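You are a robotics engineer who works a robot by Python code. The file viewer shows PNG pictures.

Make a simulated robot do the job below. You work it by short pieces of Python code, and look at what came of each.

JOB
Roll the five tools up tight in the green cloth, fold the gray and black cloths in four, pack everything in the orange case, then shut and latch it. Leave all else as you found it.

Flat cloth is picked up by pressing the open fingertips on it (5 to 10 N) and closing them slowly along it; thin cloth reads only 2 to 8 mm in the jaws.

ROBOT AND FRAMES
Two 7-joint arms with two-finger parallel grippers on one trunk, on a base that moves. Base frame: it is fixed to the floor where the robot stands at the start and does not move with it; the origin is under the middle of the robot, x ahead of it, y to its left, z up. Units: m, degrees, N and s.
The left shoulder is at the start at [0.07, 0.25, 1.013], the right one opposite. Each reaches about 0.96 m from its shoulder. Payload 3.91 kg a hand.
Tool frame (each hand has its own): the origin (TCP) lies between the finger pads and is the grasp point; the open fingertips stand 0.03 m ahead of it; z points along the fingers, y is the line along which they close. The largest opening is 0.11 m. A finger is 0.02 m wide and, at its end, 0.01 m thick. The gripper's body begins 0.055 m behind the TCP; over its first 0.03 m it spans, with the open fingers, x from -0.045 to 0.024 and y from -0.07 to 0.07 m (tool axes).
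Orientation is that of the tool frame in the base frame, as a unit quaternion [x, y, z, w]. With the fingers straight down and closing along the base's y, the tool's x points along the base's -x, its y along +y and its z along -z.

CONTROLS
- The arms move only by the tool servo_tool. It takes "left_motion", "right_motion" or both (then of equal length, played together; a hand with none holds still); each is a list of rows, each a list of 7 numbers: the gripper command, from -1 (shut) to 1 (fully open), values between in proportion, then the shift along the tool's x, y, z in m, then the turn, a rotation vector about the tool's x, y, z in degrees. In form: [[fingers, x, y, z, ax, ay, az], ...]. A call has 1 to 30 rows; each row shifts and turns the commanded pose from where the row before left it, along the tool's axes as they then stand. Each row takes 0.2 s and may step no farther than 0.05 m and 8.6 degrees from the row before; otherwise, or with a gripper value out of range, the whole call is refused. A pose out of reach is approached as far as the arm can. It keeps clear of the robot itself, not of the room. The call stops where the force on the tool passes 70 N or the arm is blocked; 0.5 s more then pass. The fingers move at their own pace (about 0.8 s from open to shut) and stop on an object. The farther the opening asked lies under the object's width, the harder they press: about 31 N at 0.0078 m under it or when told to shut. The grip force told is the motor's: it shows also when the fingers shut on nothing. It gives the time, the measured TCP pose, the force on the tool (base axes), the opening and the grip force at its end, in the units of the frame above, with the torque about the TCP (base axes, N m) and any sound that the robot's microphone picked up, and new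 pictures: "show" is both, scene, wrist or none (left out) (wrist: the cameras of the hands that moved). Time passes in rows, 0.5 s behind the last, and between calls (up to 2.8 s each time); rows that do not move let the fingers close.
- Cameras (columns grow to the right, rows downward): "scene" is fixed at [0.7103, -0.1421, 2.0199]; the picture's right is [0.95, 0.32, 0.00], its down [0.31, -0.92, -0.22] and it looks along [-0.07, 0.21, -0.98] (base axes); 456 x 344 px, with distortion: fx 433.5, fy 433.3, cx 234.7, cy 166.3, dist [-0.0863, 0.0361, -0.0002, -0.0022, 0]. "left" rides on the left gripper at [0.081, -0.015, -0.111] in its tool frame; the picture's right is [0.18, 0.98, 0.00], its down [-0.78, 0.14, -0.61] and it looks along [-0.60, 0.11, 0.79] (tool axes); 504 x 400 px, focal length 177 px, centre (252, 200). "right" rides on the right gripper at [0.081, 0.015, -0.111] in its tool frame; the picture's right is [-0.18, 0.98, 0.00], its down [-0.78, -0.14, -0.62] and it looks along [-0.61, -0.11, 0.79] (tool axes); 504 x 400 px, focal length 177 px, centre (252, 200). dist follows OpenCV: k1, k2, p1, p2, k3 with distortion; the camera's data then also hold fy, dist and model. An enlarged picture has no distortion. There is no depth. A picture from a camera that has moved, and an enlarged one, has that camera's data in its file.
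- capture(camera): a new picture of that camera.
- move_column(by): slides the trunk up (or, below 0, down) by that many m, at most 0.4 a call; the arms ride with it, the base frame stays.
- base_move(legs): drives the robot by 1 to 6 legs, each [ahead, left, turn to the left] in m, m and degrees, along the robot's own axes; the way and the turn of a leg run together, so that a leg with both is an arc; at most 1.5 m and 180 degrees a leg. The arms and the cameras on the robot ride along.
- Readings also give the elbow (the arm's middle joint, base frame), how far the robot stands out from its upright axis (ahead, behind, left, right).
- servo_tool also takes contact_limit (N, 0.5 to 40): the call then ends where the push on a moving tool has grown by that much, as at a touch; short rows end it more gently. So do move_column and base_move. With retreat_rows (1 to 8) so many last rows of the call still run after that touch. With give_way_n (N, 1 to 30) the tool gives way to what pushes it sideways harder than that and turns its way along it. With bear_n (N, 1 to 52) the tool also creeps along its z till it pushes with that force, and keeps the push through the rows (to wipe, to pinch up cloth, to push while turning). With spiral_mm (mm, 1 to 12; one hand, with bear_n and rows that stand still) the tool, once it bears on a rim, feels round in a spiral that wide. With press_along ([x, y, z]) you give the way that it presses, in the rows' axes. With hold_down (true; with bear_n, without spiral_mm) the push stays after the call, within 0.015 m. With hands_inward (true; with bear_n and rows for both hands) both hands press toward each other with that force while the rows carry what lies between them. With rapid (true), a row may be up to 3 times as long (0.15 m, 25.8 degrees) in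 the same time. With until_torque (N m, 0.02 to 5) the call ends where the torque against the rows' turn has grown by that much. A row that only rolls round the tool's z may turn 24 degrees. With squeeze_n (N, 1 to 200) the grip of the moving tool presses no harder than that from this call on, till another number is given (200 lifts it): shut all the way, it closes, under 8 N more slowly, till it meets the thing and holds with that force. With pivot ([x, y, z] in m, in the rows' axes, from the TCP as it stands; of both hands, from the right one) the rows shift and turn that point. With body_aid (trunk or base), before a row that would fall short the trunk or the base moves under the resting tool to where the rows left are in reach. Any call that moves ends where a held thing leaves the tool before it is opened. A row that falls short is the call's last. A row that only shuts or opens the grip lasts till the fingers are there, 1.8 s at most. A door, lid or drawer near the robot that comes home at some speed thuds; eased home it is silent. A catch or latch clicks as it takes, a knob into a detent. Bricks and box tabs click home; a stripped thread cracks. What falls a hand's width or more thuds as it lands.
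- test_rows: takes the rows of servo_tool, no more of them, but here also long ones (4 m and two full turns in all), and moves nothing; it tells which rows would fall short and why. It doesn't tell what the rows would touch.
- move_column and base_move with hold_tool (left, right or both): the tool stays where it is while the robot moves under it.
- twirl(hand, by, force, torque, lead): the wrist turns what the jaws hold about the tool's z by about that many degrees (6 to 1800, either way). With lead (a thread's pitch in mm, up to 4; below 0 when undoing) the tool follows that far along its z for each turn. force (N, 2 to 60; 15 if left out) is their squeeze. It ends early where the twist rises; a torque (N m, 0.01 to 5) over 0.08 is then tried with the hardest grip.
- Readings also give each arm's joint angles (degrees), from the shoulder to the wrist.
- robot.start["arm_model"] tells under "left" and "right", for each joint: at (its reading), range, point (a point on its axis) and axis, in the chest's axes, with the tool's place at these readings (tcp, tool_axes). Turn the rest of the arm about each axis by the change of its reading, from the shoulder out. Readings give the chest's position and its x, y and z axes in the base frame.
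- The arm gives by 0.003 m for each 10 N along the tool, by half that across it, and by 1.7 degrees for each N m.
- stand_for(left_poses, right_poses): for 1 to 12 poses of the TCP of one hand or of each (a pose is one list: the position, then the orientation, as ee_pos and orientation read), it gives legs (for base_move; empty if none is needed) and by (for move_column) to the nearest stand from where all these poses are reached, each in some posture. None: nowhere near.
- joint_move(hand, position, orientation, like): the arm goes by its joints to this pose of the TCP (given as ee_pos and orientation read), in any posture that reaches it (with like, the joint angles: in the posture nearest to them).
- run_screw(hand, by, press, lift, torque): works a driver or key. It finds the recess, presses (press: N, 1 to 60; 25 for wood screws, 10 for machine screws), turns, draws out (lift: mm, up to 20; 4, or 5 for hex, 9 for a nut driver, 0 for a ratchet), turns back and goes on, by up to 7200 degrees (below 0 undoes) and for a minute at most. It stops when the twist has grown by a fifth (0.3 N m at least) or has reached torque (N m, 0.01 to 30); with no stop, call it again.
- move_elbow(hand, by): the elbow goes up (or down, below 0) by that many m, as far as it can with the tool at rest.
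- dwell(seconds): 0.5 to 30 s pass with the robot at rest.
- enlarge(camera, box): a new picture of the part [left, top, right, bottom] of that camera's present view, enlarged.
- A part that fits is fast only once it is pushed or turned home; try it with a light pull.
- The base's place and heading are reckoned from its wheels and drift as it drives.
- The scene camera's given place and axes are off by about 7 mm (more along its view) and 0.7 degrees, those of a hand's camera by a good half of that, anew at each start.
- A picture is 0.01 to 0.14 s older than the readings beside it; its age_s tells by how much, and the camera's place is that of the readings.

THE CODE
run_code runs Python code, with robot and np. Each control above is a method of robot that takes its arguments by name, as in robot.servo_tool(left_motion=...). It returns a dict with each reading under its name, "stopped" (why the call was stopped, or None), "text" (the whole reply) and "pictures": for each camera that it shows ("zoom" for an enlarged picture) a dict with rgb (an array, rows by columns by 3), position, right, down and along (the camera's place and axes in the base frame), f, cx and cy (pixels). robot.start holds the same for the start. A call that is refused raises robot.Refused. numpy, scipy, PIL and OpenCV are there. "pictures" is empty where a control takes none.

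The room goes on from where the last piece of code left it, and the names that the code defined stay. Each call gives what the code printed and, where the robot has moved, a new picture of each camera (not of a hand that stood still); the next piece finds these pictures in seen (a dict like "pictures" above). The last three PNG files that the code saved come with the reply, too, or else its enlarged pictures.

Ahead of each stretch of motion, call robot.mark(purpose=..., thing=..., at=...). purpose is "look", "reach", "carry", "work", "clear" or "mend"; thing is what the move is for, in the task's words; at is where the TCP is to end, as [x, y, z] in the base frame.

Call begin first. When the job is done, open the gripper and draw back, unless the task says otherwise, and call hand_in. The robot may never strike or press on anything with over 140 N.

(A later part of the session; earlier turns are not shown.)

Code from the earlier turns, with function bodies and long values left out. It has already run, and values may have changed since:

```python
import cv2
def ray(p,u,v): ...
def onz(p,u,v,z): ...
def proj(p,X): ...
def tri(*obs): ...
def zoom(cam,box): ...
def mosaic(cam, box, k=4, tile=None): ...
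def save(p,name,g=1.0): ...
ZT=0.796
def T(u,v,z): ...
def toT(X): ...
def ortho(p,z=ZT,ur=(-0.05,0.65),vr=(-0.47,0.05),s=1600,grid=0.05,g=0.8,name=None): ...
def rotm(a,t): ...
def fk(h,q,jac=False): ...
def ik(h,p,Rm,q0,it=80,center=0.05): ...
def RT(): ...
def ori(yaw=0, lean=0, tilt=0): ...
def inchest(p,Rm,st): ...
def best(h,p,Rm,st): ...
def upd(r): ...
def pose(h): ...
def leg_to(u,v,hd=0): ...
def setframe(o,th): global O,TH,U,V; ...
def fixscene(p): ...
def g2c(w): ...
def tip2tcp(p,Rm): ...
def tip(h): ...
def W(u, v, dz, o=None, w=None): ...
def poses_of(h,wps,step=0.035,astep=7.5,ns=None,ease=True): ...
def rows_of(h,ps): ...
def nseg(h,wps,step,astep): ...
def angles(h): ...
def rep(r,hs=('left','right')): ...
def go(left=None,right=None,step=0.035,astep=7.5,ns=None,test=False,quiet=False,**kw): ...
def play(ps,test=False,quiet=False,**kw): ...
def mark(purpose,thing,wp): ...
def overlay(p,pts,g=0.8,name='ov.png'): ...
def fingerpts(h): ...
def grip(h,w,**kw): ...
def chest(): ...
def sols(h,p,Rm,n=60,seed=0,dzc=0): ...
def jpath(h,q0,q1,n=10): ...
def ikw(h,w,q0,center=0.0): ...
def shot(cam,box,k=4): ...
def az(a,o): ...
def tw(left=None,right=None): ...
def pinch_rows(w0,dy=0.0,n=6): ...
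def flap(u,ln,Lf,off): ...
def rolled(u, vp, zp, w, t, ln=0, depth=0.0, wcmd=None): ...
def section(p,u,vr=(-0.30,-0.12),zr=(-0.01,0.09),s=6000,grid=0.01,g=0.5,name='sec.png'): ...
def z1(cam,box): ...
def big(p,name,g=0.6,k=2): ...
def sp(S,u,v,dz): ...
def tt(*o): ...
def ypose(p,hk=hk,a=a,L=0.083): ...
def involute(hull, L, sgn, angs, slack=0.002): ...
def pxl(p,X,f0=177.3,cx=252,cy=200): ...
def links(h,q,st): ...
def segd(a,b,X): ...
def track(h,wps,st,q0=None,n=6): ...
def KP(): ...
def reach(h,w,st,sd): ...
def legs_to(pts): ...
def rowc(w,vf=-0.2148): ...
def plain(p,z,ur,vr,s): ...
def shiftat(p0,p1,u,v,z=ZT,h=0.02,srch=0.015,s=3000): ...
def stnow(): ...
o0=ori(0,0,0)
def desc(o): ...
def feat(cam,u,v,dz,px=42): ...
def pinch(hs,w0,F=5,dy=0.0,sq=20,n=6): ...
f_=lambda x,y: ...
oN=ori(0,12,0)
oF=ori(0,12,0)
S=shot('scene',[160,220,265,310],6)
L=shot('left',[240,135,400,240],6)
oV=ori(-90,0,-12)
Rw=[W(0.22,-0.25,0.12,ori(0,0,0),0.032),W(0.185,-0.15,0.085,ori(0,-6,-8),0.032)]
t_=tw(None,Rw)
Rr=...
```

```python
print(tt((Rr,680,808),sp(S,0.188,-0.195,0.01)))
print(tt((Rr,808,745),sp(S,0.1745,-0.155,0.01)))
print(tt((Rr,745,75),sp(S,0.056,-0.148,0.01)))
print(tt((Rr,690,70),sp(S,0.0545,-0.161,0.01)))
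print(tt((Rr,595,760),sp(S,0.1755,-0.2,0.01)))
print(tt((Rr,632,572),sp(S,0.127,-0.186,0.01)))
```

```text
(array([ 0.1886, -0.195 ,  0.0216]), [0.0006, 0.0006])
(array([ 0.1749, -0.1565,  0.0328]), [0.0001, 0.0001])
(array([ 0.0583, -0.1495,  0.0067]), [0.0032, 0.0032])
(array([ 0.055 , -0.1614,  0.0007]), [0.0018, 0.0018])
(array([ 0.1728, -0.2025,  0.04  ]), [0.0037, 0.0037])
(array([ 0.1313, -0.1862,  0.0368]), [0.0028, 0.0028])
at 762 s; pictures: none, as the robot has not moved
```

```python
Rw=[W(0.17,-0.172,0.055,o0,0.056),W(0.166,-0.175,0.015,o0,0.056),W(0.166,-0.175,0.015,o0,0.0)]
r=go(right=Rw,ns=[3,3,5],squeeze_n=20)
Rw=[W(0.185,-0.165,0.07,o0,0.0),W(0.235,-0.09,0.10,ori(0,6,0),0.0)]
r=go(right=Rw,ns=[4,10],contact_limit=4); rep(r,['left'])
Rr=shot('right',[0,0,330,230],3); save(Rr['rgb'],'r.png',0.45)
L=shot('left',[240,100,440,250],5); save(L,'l.png',0.42)
```

```text
t 766.5 stopped: None
  right tip [ 0.1665 -0.1747] dz 0.0150 z [ 0. -0. -1.] y [ 0.  1. -0.] w 0.0024 gf 28.2 F [0.  0.2 0.1] q [76, 18, -101, 98, 74, -78, 83] elb [ 0.1  -0.53  1.12]
  > right joints allow a turn about the tool's z of: [110.0, -250.0]
t 771.3 stopped: stopped in row 10 (right hand): the force on the tool changed by as much as was asked; the commanded pose now lies on the row's line, as far along as the tool got
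  right tip [ 0.2055 -0.1346] dz 0.0809 z [ 0.04  0.   -1.  ] y [-0.  1.  0.] w 0.0027 gf 19.4 F [-2.8 -2.2 -0.9] q [82, 12, -96, 93, 79, -82, 81] elb [ 0.11 -0.49  1.15]
  > right joints allow a turn about the tool's z of: [90.0, -250.0]
  > stopped in row 10 (right hand): the force on the tool changed by as much as was asked; the commanded pose now lies on the row's line, as far along as the tool got
t 771.3 stopped: stopped in row 10 (right hand): the force on the tool changed by as much as was asked; the commanded pose now lies on the row's line, as far along as the tool got
  left tip [ 0.0135 -0.2857] dz 0.0309 z [ 0.21  0.01 -0.98] y [-0.01  1.    0.01] w 0.0018 gf 30.6 F [1.4 1.7 0.7] q [80, -3, -110, 112, -118, 83, -58] elb [0.12 0.03 1.14]
  > right joints allow a turn about the tool's z of: [90.0, -250.0]
  > stopped in row 10 (right hand): the force on the tool changed by as much as was asked; the commanded pose now lies on the row's line, as far along as the tool got
at 772 s; pictures: scene, right, r.png, l.png
```

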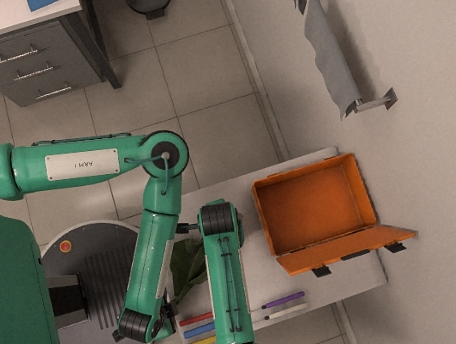

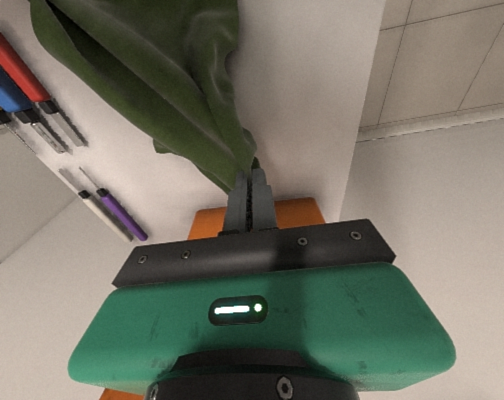

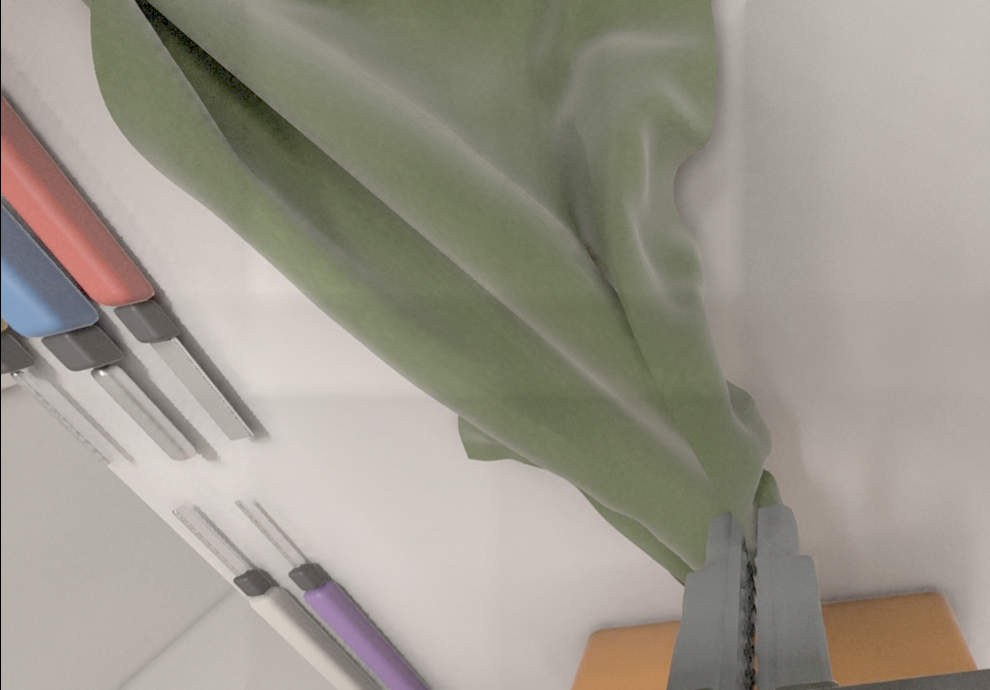

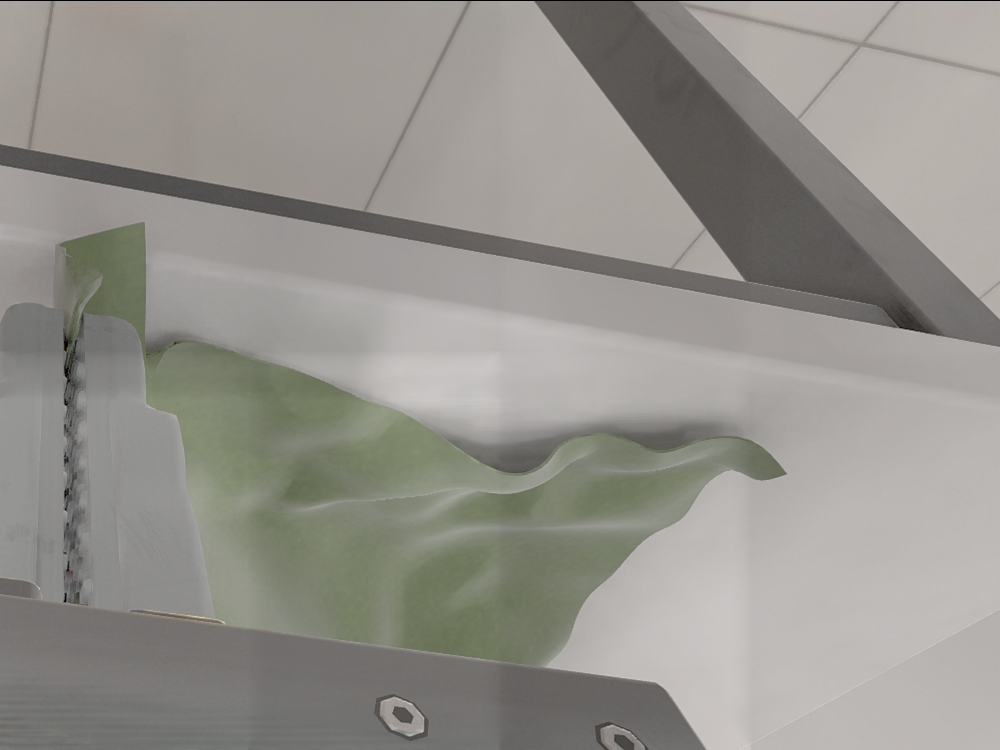

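```python
r=go(left=[W(0.0135,-0.2857,0.031,oN,0.03)],ns=[2],quiet=True)
Lw=[W(0.0,-0.27,0.07,ori(0,16,0),0.05),W(0.04,-0.2,0.12,ori(0,28,0),0.07),W(0.075,-0.15,0.17,ori(0,32,0),0.09)]
Rw=[W(0.21,-0.14,0.14,ori(0,2,0),0.0),W(0.23,-0.15,0.22,ori(0,0,0),0.0),W(0.25,-0.15,0.29,ori(0,0,0),0.0)]
t_=tw(Lw,Rw)
if 'every row' in t_['text']:
    mark('mend','green cloth',Rw[-1])
    r=go(left=Lw,right=Rw,ns=[3,4,4])
    r=upd(robot.dwell(seconds=1.0))
    L=shot('left',[160,90,350,240],6); save(L['rgb'][::-1,::-1].copy(),'l.png',0.42)
    Rr=shot('right',[130,0,380,230],4); save(Rr['rgb'],'r.png',0.45)
```

```text
every row is in reach
t 775.4 stopped: None
  left tip [ 0.0758 -0.1497] dz 0.1689 z [ 0.53 -0.   -0.85] y [ 0.  1. -0.] w 0.09 gf 0.0 F [-1.3 -0.5  0.1] q [98, 16, -108, 136, -123, 92, -55] elb [0.12 0.16 1.26]
  right tip [ 0.249 -0.15 ] dz 0.2905 z [ 0. -0. -1.] y [-0.  1. -0.] w 0.0027 gf 19.2 F [0.2 0.4 0. ] q [97, 12, -85, 85, 96, -97, 72] elb [ 0.11 -0.49  1.26]
  > left joints allow a turn about the tool's z of: [140.0, -250.0]
  > right joints allow a turn about the tool's z of: [100.0, -240.0]
at 778 s; pictures: scene, right, left, l.png, r.png
```

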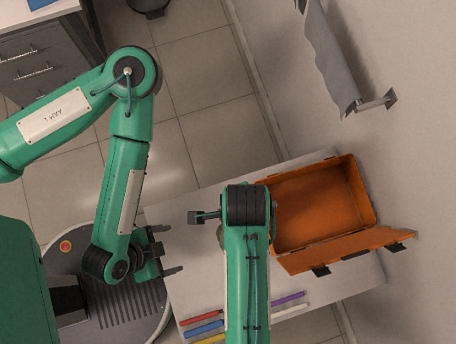

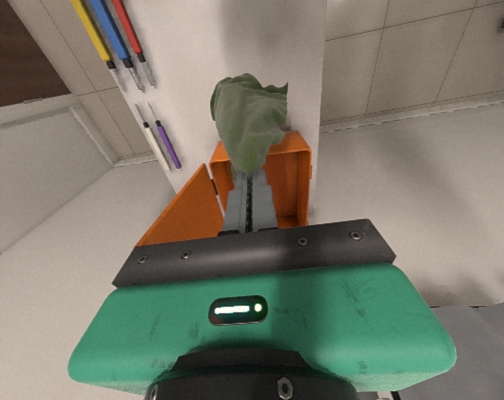

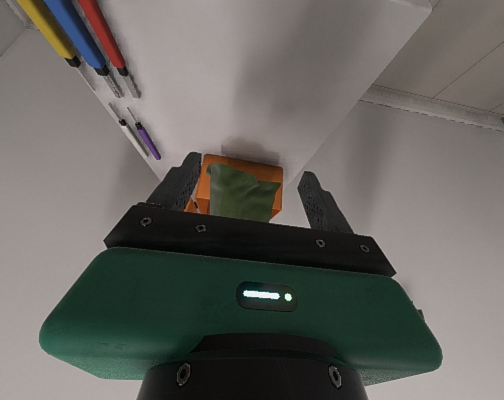

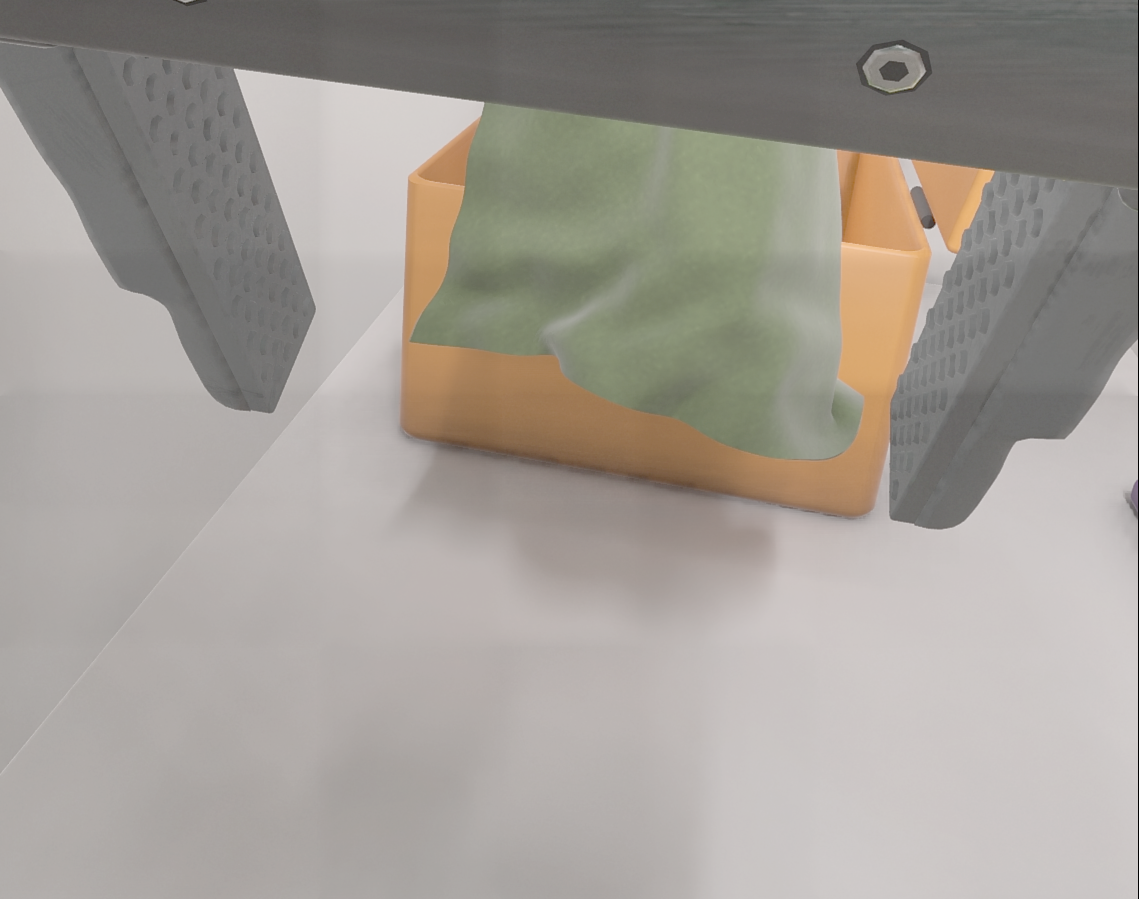

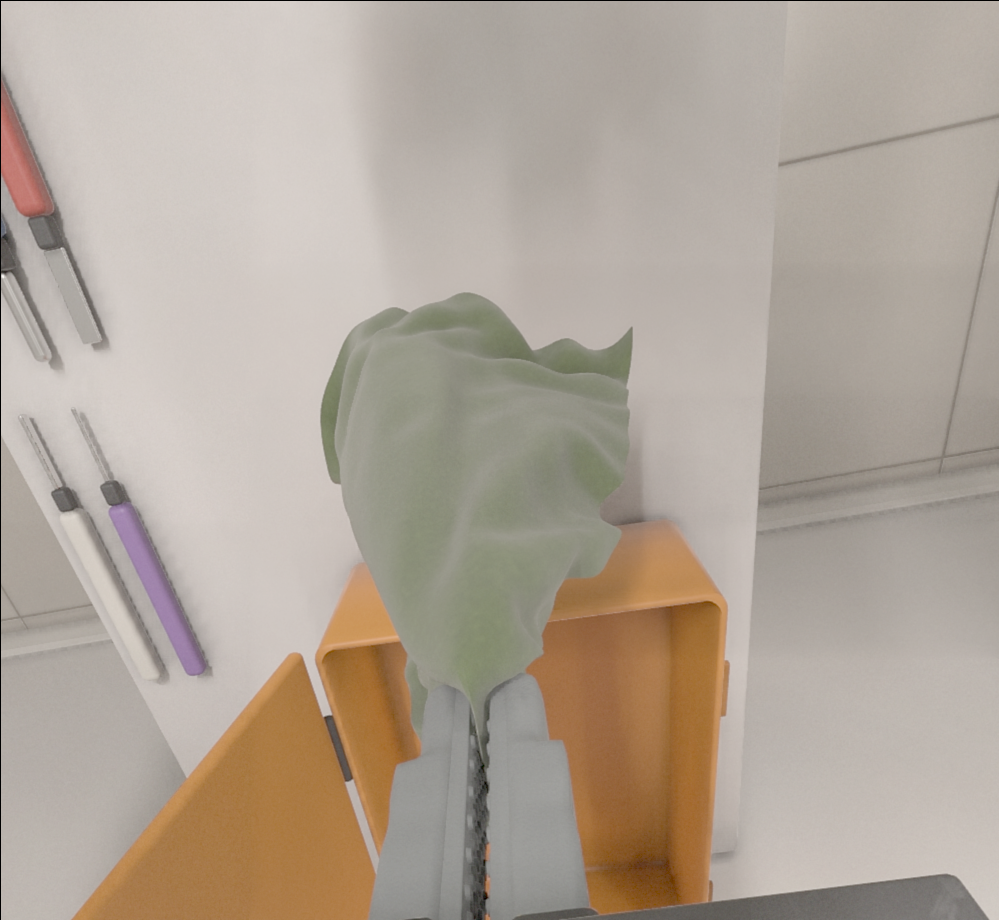

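```python
Lw=[W(0.03,-0.06,0.16,ori(0,22,0),0.05),W(-0.01,0.05,0.15,ori(0,12,0),0.035),W(-0.02,0.09,0.15,ori(0,10,0),0.035),W(-0.02,0.09,0.15,ori(0,10,0),0.035),W(-0.02,0.09,0.15,ori(0,10,0),0.035)]
Rw=[W(0.23,-0.13,0.29,ori(25,0,0),0.0),W(0.18,-0.07,0.28,ori(70,0,0),0.0),W(0.155,-0.03,0.25,ori(90,0,0),0.0),W(0.155,-0.09,0.14,ori(90,0,0),0.0),W(0.155,-0.215,0.02,ori(90,0,10),0.0)]
t_=tw(Lw,Rw); print(track('right',Rw,stnow()))
if 'every row' in t_['text']:
    mark('mend','green cloth',Rw[-1])
    r=go(left=Lw,right=Rw,ns=[4,6,5,6,7])
    S=shot('scene',[150,170,265,300],6); ortho(S,z=ZT+0.01,ur=(-0.01,0.30),vr=(-0.27,0.03),s=4000,grid=0.02,g=0.42,name='s.png')
    Rr=shot('right',[110,100,400,260],4); save(Rr['rgb'][::-1,::-1].copy(),'r.png',0.45)
```

```text
left hand would fall short: row 1, 2, 3, 4, 5 (row 1: joint 4 at its end (1 is at the shoulder); short by 0.024 m and 2.0 degrees; the last pose is in reach with the trunk moved by 0.15 m; with body_aid the robot looks for a place from which the rows are in reach)
[([99, 11, -88, 86, 99, -94, 50], np.float64(0.0), [0.11, -0.48, 1.28], [0.23, -0.13, 1.31], np.float64(0.217)), ([99, 4, -89, 89, 99, -92, 13], np.float64(0.0), [0.12, -0.43, 1.28], [0.18, -0.07, 1.3], np.float64(0.234)), ([97, -1, -90, 88, 97, -90, -2], np.float64(0.0), [0.12, -0.4, 1.26], [0.16, -0.03, 1.27], np.float64(0.226)), ([86, 7, -94, 96, 86, -86, -2], np.float64(0.0), [0.12, -0.46, 1.18], [0.16, -0.09, 1.16], np.float64(0.173)), ([67, 30, -89, 106, 70, -76, -14], np.float64(0.0), [0.05, -0.61, 1.07], [0.16, -0.25, 1.03], np.float64(0.146))]
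at 778 s; pictures: scene
```

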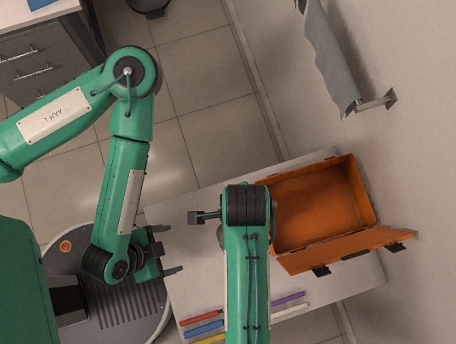

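```python
lp=W(-0.02,-0.17,0.10,ori(0,12,0),0.035)
Lw=[W(0.02,-0.16,0.13,ori(0,20,0),0.05),lp,lp,lp,lp]
t_=tw(Lw,Rw)
if 'every row' in t_['text']:
    mark('mend','green cloth',Rw[-1])
    r=go(left=Lw,right=Rw,ns=[4,6,5,6,7])
    S=shot('scene',[150,170,265,300],6); ortho(S,z=ZT+0.01,ur=(-0.01,0.30),vr=(-0.27,0.03),s=4000,grid=0.02,g=0.42,name='s.png')
    Rr=shot('right',[110,100,400,260],4); save(Rr['rgb'][::-1,::-1].copy(),'r.png',0.45)
```

```text
right hand would fall short: row 3 (row 3: the arm would meet the other arm; short by 0.017 m and 6.0 degrees; another posture of the arm reaches the last pose; with body_aid the robot looks for a place from which the rows are in reach)
at 778 s; pictures: scene
```

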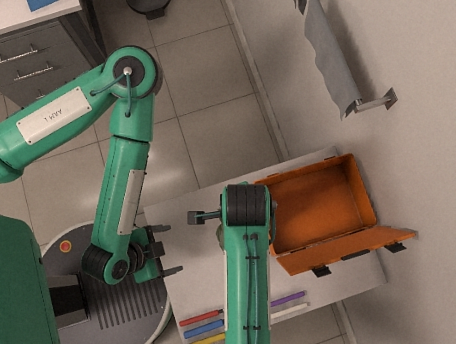

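```python
lp=W(-0.04,-0.15,0.06,ori(0,8,0),0.035)
Lw=[W(0.02,-0.15,0.11,ori(0,18,0),0.05),lp,lp,lp,lp]
Rw=[W(0.235,-0.13,0.29,ori(25,0,0),0.0),W(0.20,-0.08,0.28,ori(70,0,0),0.0),W(0.185,-0.05,0.25,ori(90,0,0),0.0),W(0.175,-0.10,0.14,ori(90,0,0),0.0),W(0.165,-0.225,0.02,ori(90,0,10),0.0)]
t_=tw(Lw,Rw)
if 'every row' in t_['text']:
    mark('mend','green cloth',Rw[-1])
    r=go(left=Lw,right=Rw,ns=[4,6,5,6,7])
    S=shot('scene',[150,170,265,300],6); ortho(S,z=ZT+0.01,ur=(-0.01,0.30),vr=(-0.27,0.03),s=4000,grid=0.02,g=0.42,name='s.png')
    Rr=shot('right',[110,100,400,260],4); save(Rr['rgb'][::-1,::-1].copy(),'r.png',0.45)
```

```text
every row is in reach
t 783.7 stopped: None
  left tip [-0.0404 -0.1503] dz 0.0607 z [ 0.13 -0.   -0.99] y [-0.  1. -0.] w 0.0348 gf 0.0 F [-1.1 -0.5  0.1] q [83, 14, -112, 135, -119, 83, -53] elb [0.12 0.15 1.16]
  right tip [ 0.1645 -0.2236] dz 0.0191 z [-0.    0.18 -0.98] y [-1.  0.  0.] w 0.0027 gf 18.9 F [-0.5  0.6  0.1] q [72, 31, -96, 106, 74, -71, -14] elb [ 0.06 -0.61  1.1 ]
  > left joints allow a turn about the tool's z of: [140.0, -250.0]
  > right joints allow a turn about the tool's z of: [220.0, -160.0]
at 784 s; pictures: scene, right, left, s.png, r.png
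```

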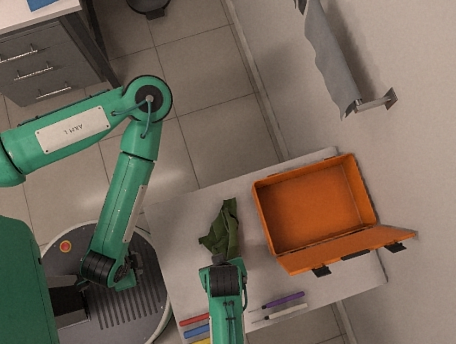

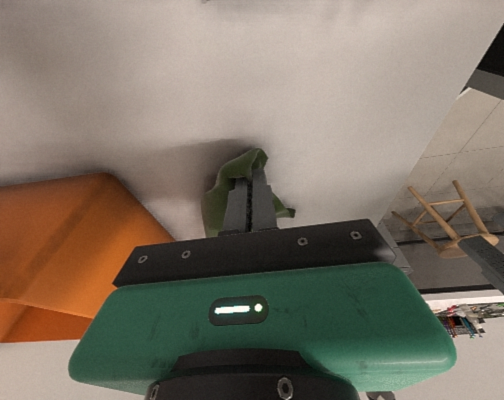

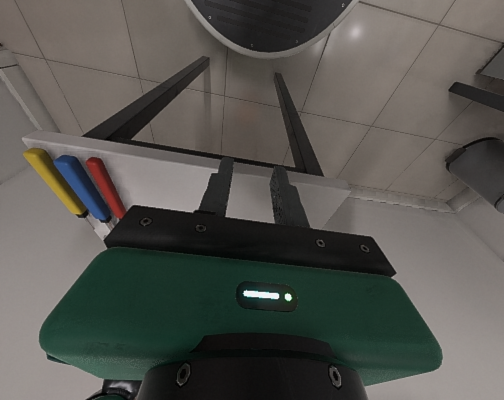

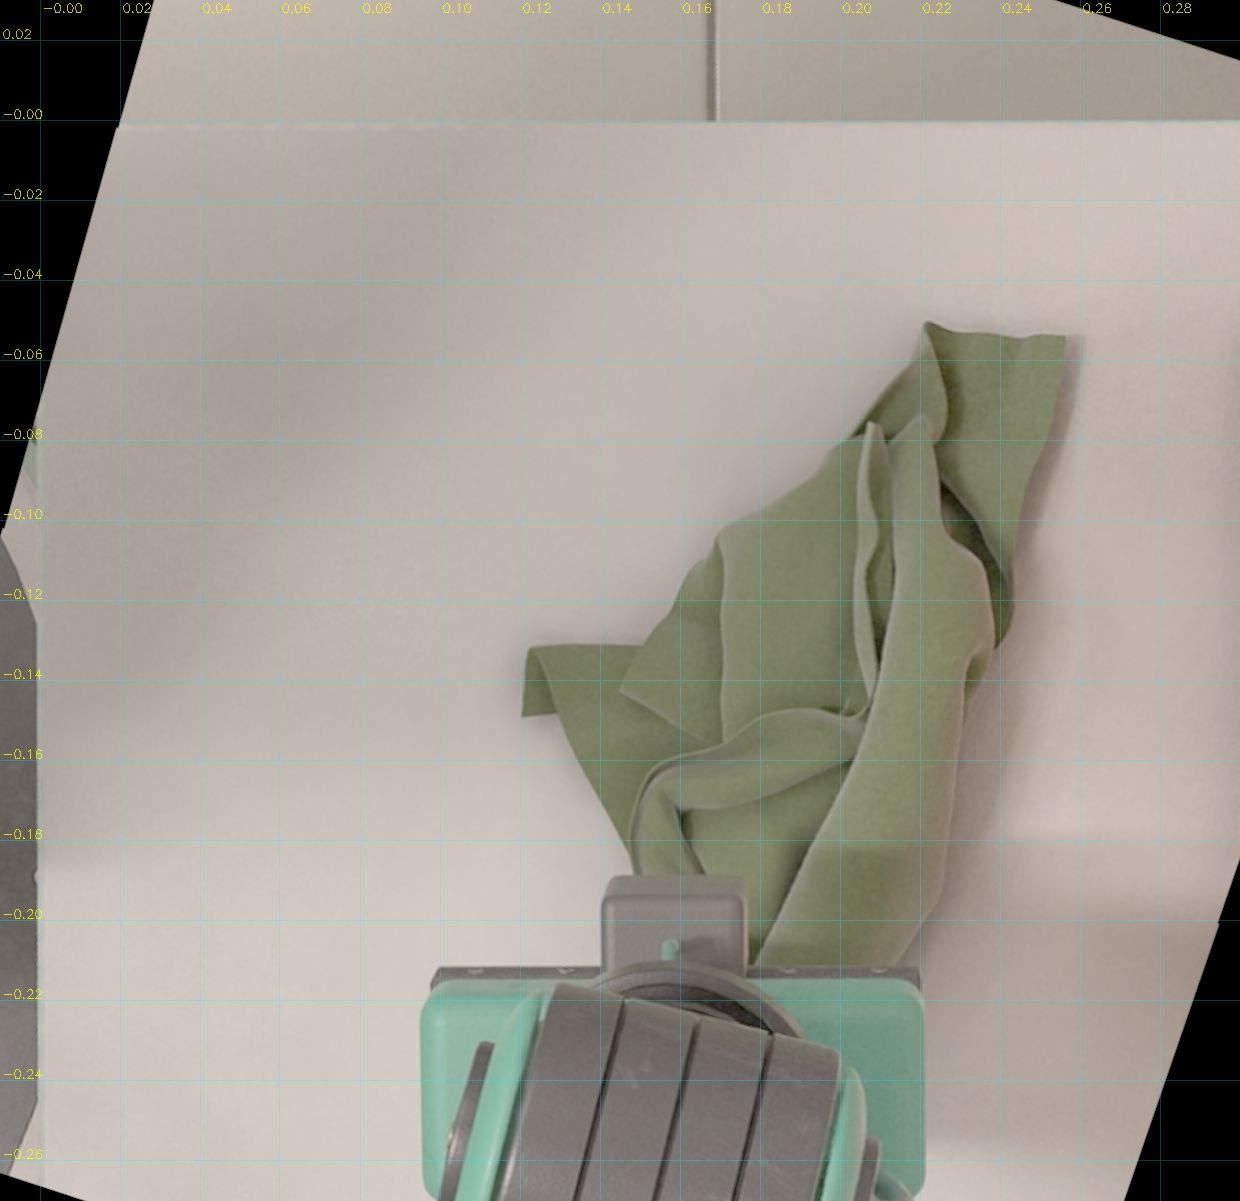

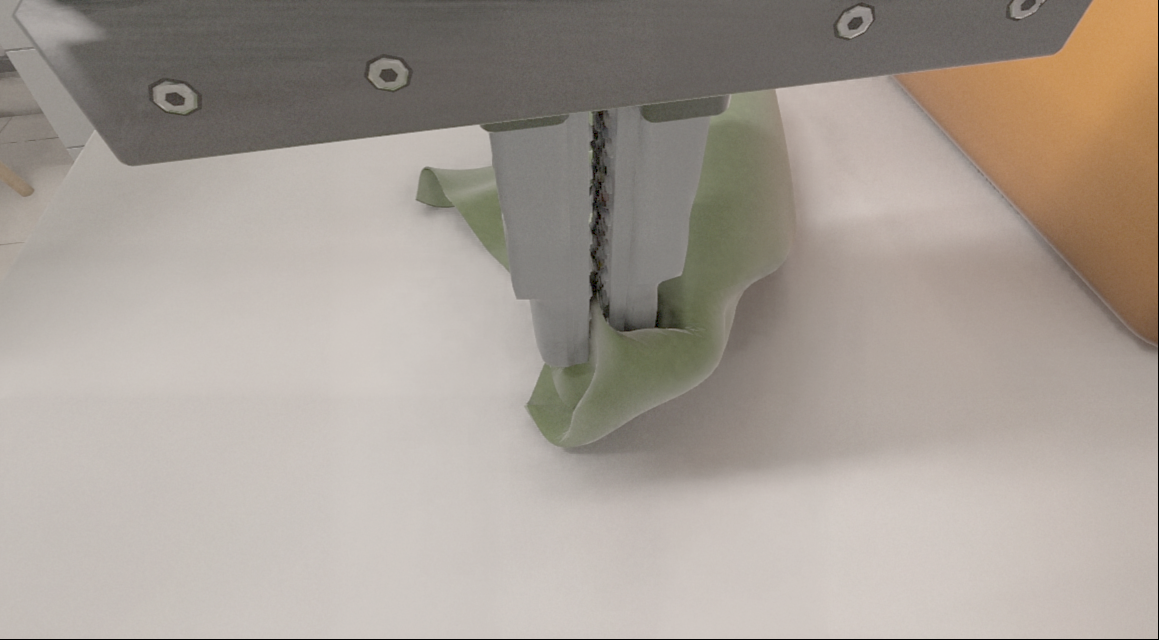

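```python
Rw=[W(0.1645,-0.2236,0.019,ori(90,0,10),0.03),W(0.165,-0.245,0.07,ori(90,0,12),0.04),W(0.17,-0.30,0.13,ori(90,0,12),0.08)]
r=go(right=Rw,ns=[2,2,3])
S=shot('scene',[185,185,255,285],6); ortho(S,z=ZT+0.01,ur=(0.09,0.28),vr=(-0.27,-0.03),s=5500,grid=0.02,g=0.42,name='s.png')
Rr=shot('right',[190,100,320,240],6); save(Rr['rgb'][::-1,::-1].copy(),'r.png',0.42)
```

```text
t 785.5 stopped: None
  right tip [ 0.1702 -0.3014] dz 0.1303 z [ 0.    0.22 -0.98] y [-1. -0. -0.] w 0.0798 gf 0.0 F [-0.4  0.3 -0.3] q [81, 44, -90, 114, 86, -76, -22] elb [ 0.02 -0.69  1.16]
  > right joints allow a turn about the tool's z of: [190.0, -150.0]
at 786 s; pictures: scene, right, s.png, r.png
```

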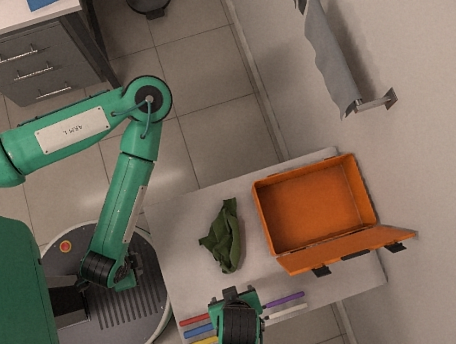

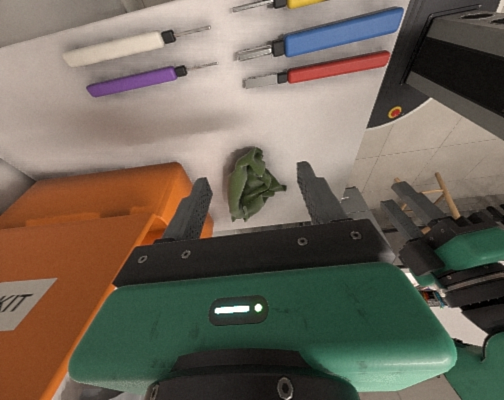

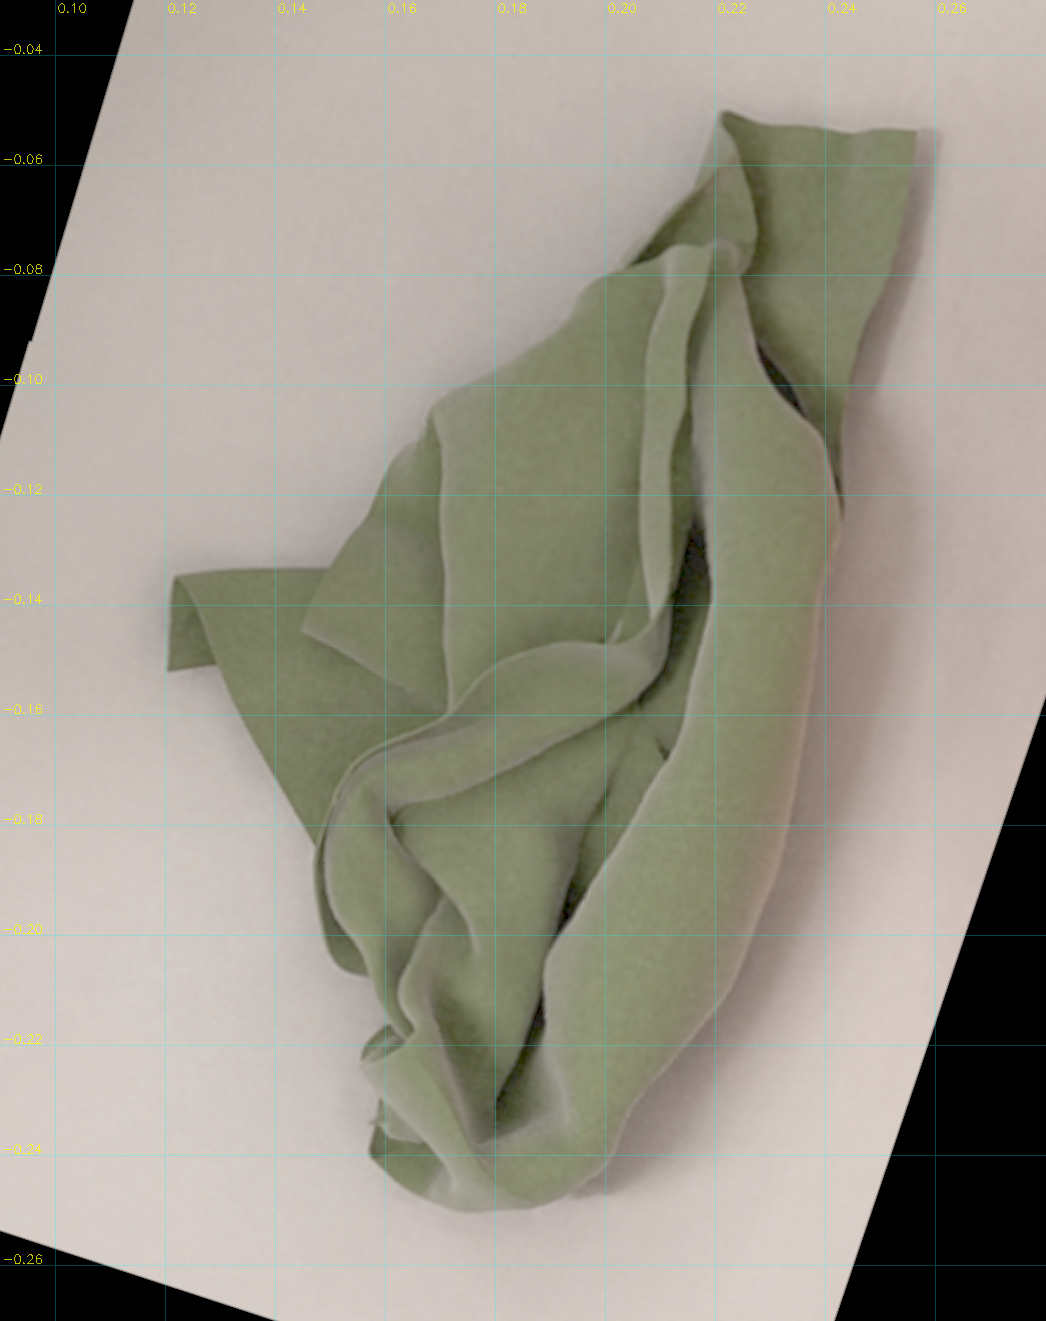

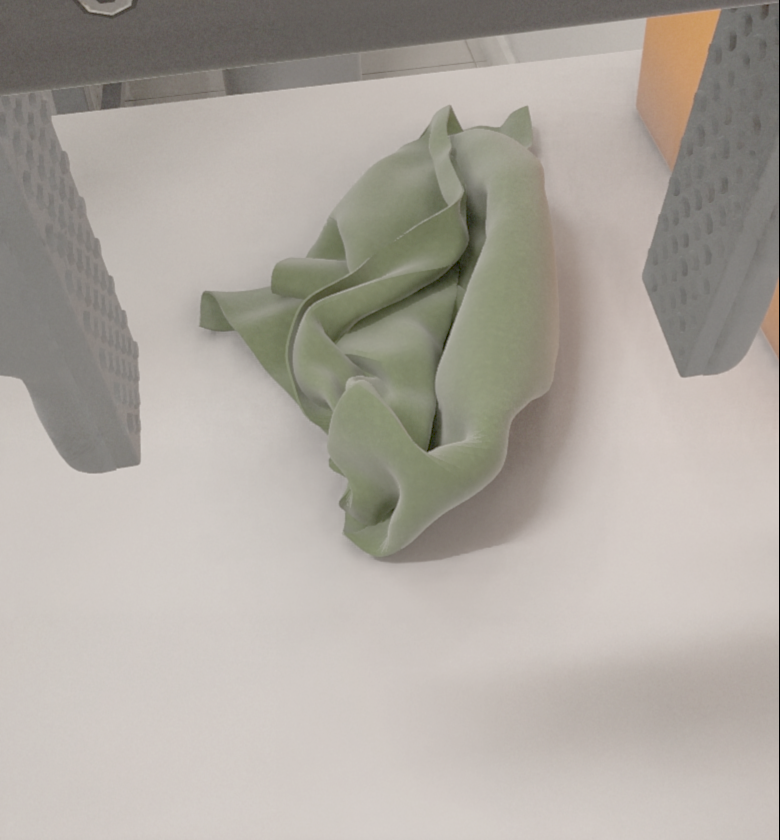

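```python
H_,W_=Rr['rgb'].shape[:2]
f_=lambda x,y:(Rr,W_-1-x,H_-1-y)
im=Rr['rgb'][::-1,::-1][80:400,180:580]
save(cv2.resize(im.copy(),None,fx=3,fy=3,interpolation=cv2.INTER_CUBIC),'r.png',0.4)
print('P3',tt(f_(272,293),sp(S,0.1448,-0.1445,0.01)))
print('P1',tt(f_(528,106),sp(S,0.2567,-0.0538,0.01)))
print('P2',tt(f_(200,327),sp(S,0.1205,-0.152,0.01)))
print('P2b',tt(f_(204,291),sp(S,0.1225,-0.135,0.01)))
print('tip',tt(f_(448,106),sp(S,0.213,-0.075,0.01)))
print('pleat',tt(f_(333,217),sp(S,0.169,-0.104,0.01)))
```

```text
P3 (array([ 0.1469, -0.1443,  0.0071]), [0.0021, 0.0021])
P1 (array([ 0.2592, -0.0541,  0.0076]), [0.0025, 0.0025])
P2 (array([ 0.1221, -0.1514,  0.003 ]), [0.002, 0.002])
P2b (array([ 0.124 , -0.1344,  0.0034]), [0.0019, 0.0019])
tip (array([ 0.2179, -0.0786,  0.0293]), [0.0052, 0.0052])
pleat (array([ 0.1716, -0.1036,  0.0032]), [0.0027, 0.0027])
at 786 s; pictures: r.png
```

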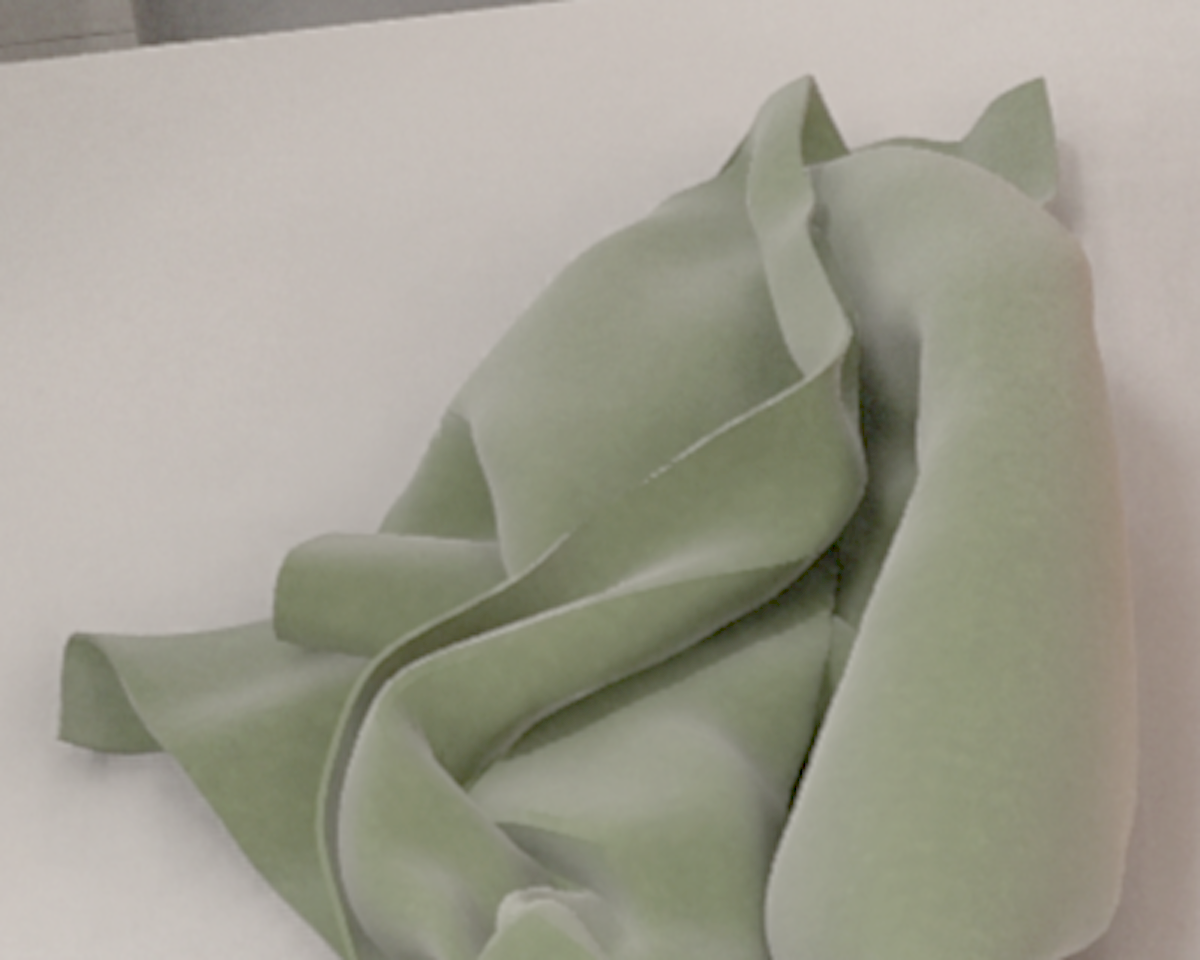

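```python
oA=ori(-25,0,0); oB=ori(0,20,0)
Lw=[W(0.03,-0.145,0.07,ori(0,14,0),0.035),W(0.10,-0.138,0.065,oB,0.036),W(0.158,-0.133,0.05,oB,0.036)]
Rw=[W(0.21,-0.21,0.12,ori(45,0,5),0.05),W(0.24,-0.11,0.09,ori(0,0,0),0.034),W(0.247,-0.064,0.04,oA,0.032)]
t_=tw(Lw,Rw); print(track('right',Rw,stnow()))
if 'every row' in t_['text']:
    mark('mend','green cloth',Rw[-1])
    r=go(left=Lw,right=Rw,ns=[6,6,5])
    L=z1('left',[180,90,330,210]); Rr=z1('right',[180,90,330,210])
    a=ortho(L,z=ZT+0.018,ur=(0.11,0.21),vr=(-0.18,-0.09),s=6500,grid=0.01,g=0.42)
    b=ortho(Rr,z=ZT+0.003,ur=(0.19,0.29),vr=(-0.12,-0.03),s=6500,grid=0.01,g=0.45)
    save(np.hstack([a[:580,:650],b[:580,:650]]),'a.png'); save(cv2.resize(L['rgb'],None,fx=2,fy=2,interpolation=cv2.INTER_CUBIC),'l.png',0.42)
```

```text
every row is in reach
[([80, 25, -89, 100, 82, -84, 28], np.float64(0.0), [0.08, -0.58, 1.15], [0.21, -0.23, 1.14], np.float64(0.107)), ([78, 7, -89, 81, 78, -87, 73], np.float64(0.0), [0.11, -0.46, 1.13], [0.24, -0.11, 1.11], np.float64(0.117)), ([71, -1, -87, 71, 71, -87, 95], np.float64(0.0), [0.1, -0.4, 1.08], [0.25, -0.06, 1.06], np.float64(0.133))]
t 789.9 stopped: None
  left tip [ 0.1583 -0.1313] dz 0.0497 z [ 0.34  0.   -0.94] y [-0.  1. -0.] w 0.0348 gf 0.1 F [-1.4 -0.6  0. ] q [88, 22, -114, 117, -124, 73, -74] elb [0.11 0.21 1.19]
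  right tip [ 0.2475 -0.0635] dz 0.0386 z [-0. -0. -1.] y [ 0.43  0.91 -0.  ] w 0.0336 gf 0.1 F [-0.2  0.4  0. ] q [75, 0, -92, 72, 76, -84, 97] elb [ 0.11 -0.41  1.1 ]
  > left joints allow a turn about the tool's z of: [120.0, -290.0]
  > right joints allow a turn about the tool's z of: [80.0, -260.0]
at 790 s; pictures: scene, right, left, a.png, l.png
```

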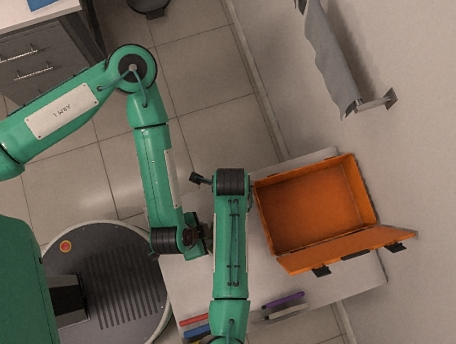

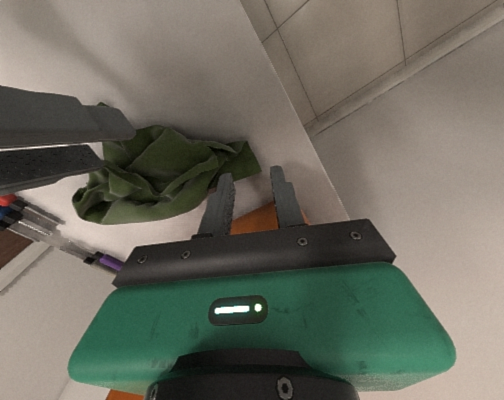

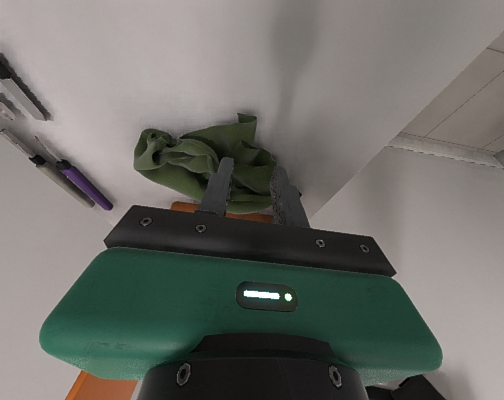

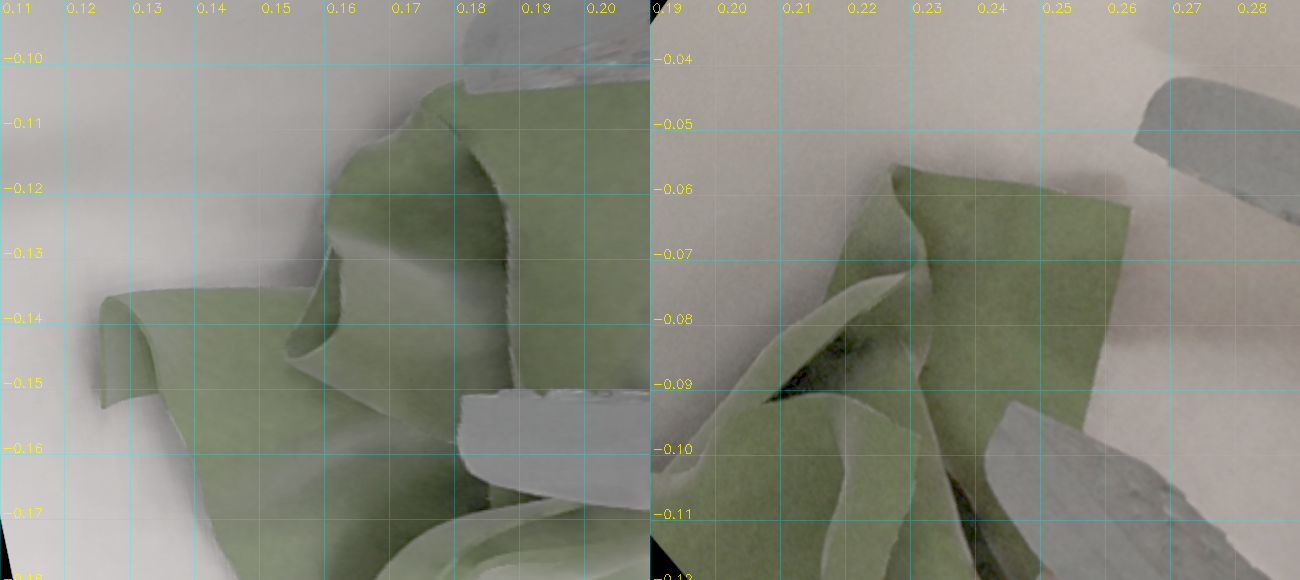

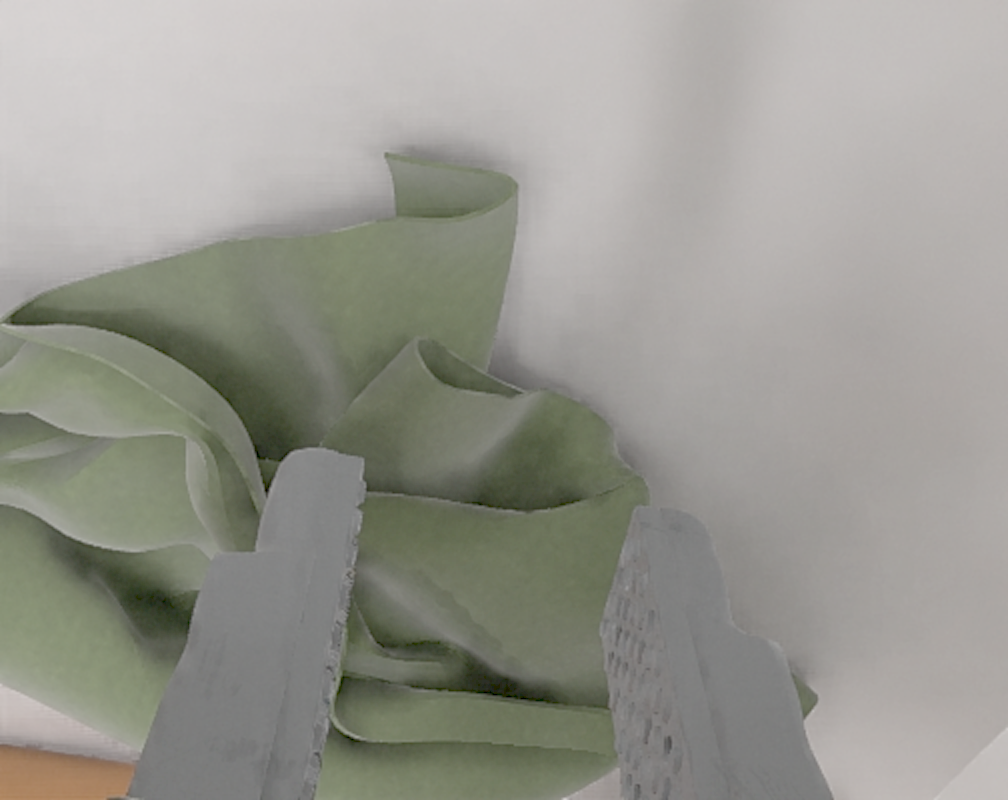

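```python
oA=ori(-10,0,0); oB=ori(0,14,0)
Lw=[W(0.138,-0.146,0.035,oB,0.04),W(0.136,-0.147,0.0112,oB,0.04),W(0.136,-0.147,0.0112,oB,0.0)]
Rw=[W(0.247,-0.073,0.022,oA,0.026),W(0.247,-0.075,0.005,oA,0.026),W(0.247,-0.075,0.005,oA,0.026)]
t_=tw(Lw,Rw)
if 'every row' in t_['text']:
    r=go(left=Lw,right=Rw,ns=[2,3,5],squeeze_n=20)
    pinch('right',0.026)
    Lw=[W(0.10,-0.13,0.05,oB,0.0)]; Rw=[W(0.25,-0.07,0.045,ori(5,0,0),0.0)]
    r=go(left=Lw,right=Rw,ns=[4],quiet=True)
    r=go(left=[W(0.0,-0.09,0.055,oB,0.0)],ns=[16],contact_limit=4); rep(r,['right'])
    L=shot('left',[120,80,380,240],4); save(L,'l.png',0.42)
    Rr=shot('right',[0,0,330,230],3); save(Rr['rgb'],'r.png',0.45)
```

```text
every row is in reach
t 794.4 stopped: None
  left tip [ 0.1356 -0.1471] dz 0.0114 z [ 0.24 -0.   -0.97] y [ 0.  1. -0.] w 0.0015 gf 19.6 F [-1.2 -0.3  0.4] q [85, 20, -115, 114, -121, 71, -75] elb [0.12 0.19 1.17]
  right tip [ 0.2473 -0.0758] dz 0.0053 z [ 0.  0. -1.] y [0.17 0.98 0.  ] w 0.0258 gf 0.1 F [-0.3  0.3 -0.1] q [73, 1, -95, 71, 75, -80, 81] elb [ 0.11 -0.41  1.09]
  > left joints allow a turn about the tool's z of: [110.0, -290.0]
  > right joints allow a turn about the tool's z of: [100.0, -250.0]
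t 795.3 stopped: None
  right tip [ 0.2469 -0.0758] dz 0.0012 z [ 0.  0. -1.] y [0.17 0.98 0.  ] w 0.0255 gf 0.0 F [0.3 0.5 5.1] q [73, 1, -95, 71, 75, -79, 81] elb [ 0.1  -0.41  1.09]
  > right joints allow a turn about the tool's z of: [100.0, -250.0]
t 803.7 stopped: None
  right tip [ 0.247  -0.0756] dz 0.0011 z [-0.  0. -1.] y [0.17 0.99 0.  ] w 0.0018 gf 19.3 F [-0.7 -0.3  6.6] q [72, 1, -95, 70, 75, -80, 80] elb [ 0.1  -0.41  1.09]
  > right joints allow a turn about the tool's z of: [100.0, -250.0]
t 807.6 stopped: stopped in row 8 (left hand): the force on the tool changed by as much as was asked; the commanded pose now lies on the row's line, as far along as the tool got
  left tip [ 0.0634 -0.1138] dz 0.0522 z [ 0.25 -0.   -0.97] y [ 0.  1. -0.] w 0.0015 gf 19.4 F [ 1.7  0.4 -0.5] q [87, 24, -115, 129, -123, 77, -66] elb [0.11 0.22 1.18]
  > left joints allow a turn about the tool's z of: [130.0, -270.0]
  > stopped in row 8 (left hand): the force on the tool changed by as much as was asked; the commanded pose now lies on the row's line, as far along as the tool got
t 807.6 stopped: stopped in row 8 (left hand): the force on the tool changed by as much as was asked; the commanded pose now lies on the row's line, as far along as the tool got
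  right tip [ 0.2489 -0.0706] dz 0.0417 z [-0. -0. -1.] y [-0.09  1.   -0.  ] w 0.0018 gf 18.3 F [-3.3 -0.2 -0.6] q [76, 1, -93, 72, 77, -83, 66] elb [ 0.11 -0.41  1.11]
  > left joints allow a turn about the tool's z of: [130.0, -270.0]
  > stopped in row 8 (left hand): the force on the tool changed by as much as was asked; the commanded pose now lies on the row's line, as far along as the tool got
at 808 s; pictures: scene, right, left, l.png, r.png
```

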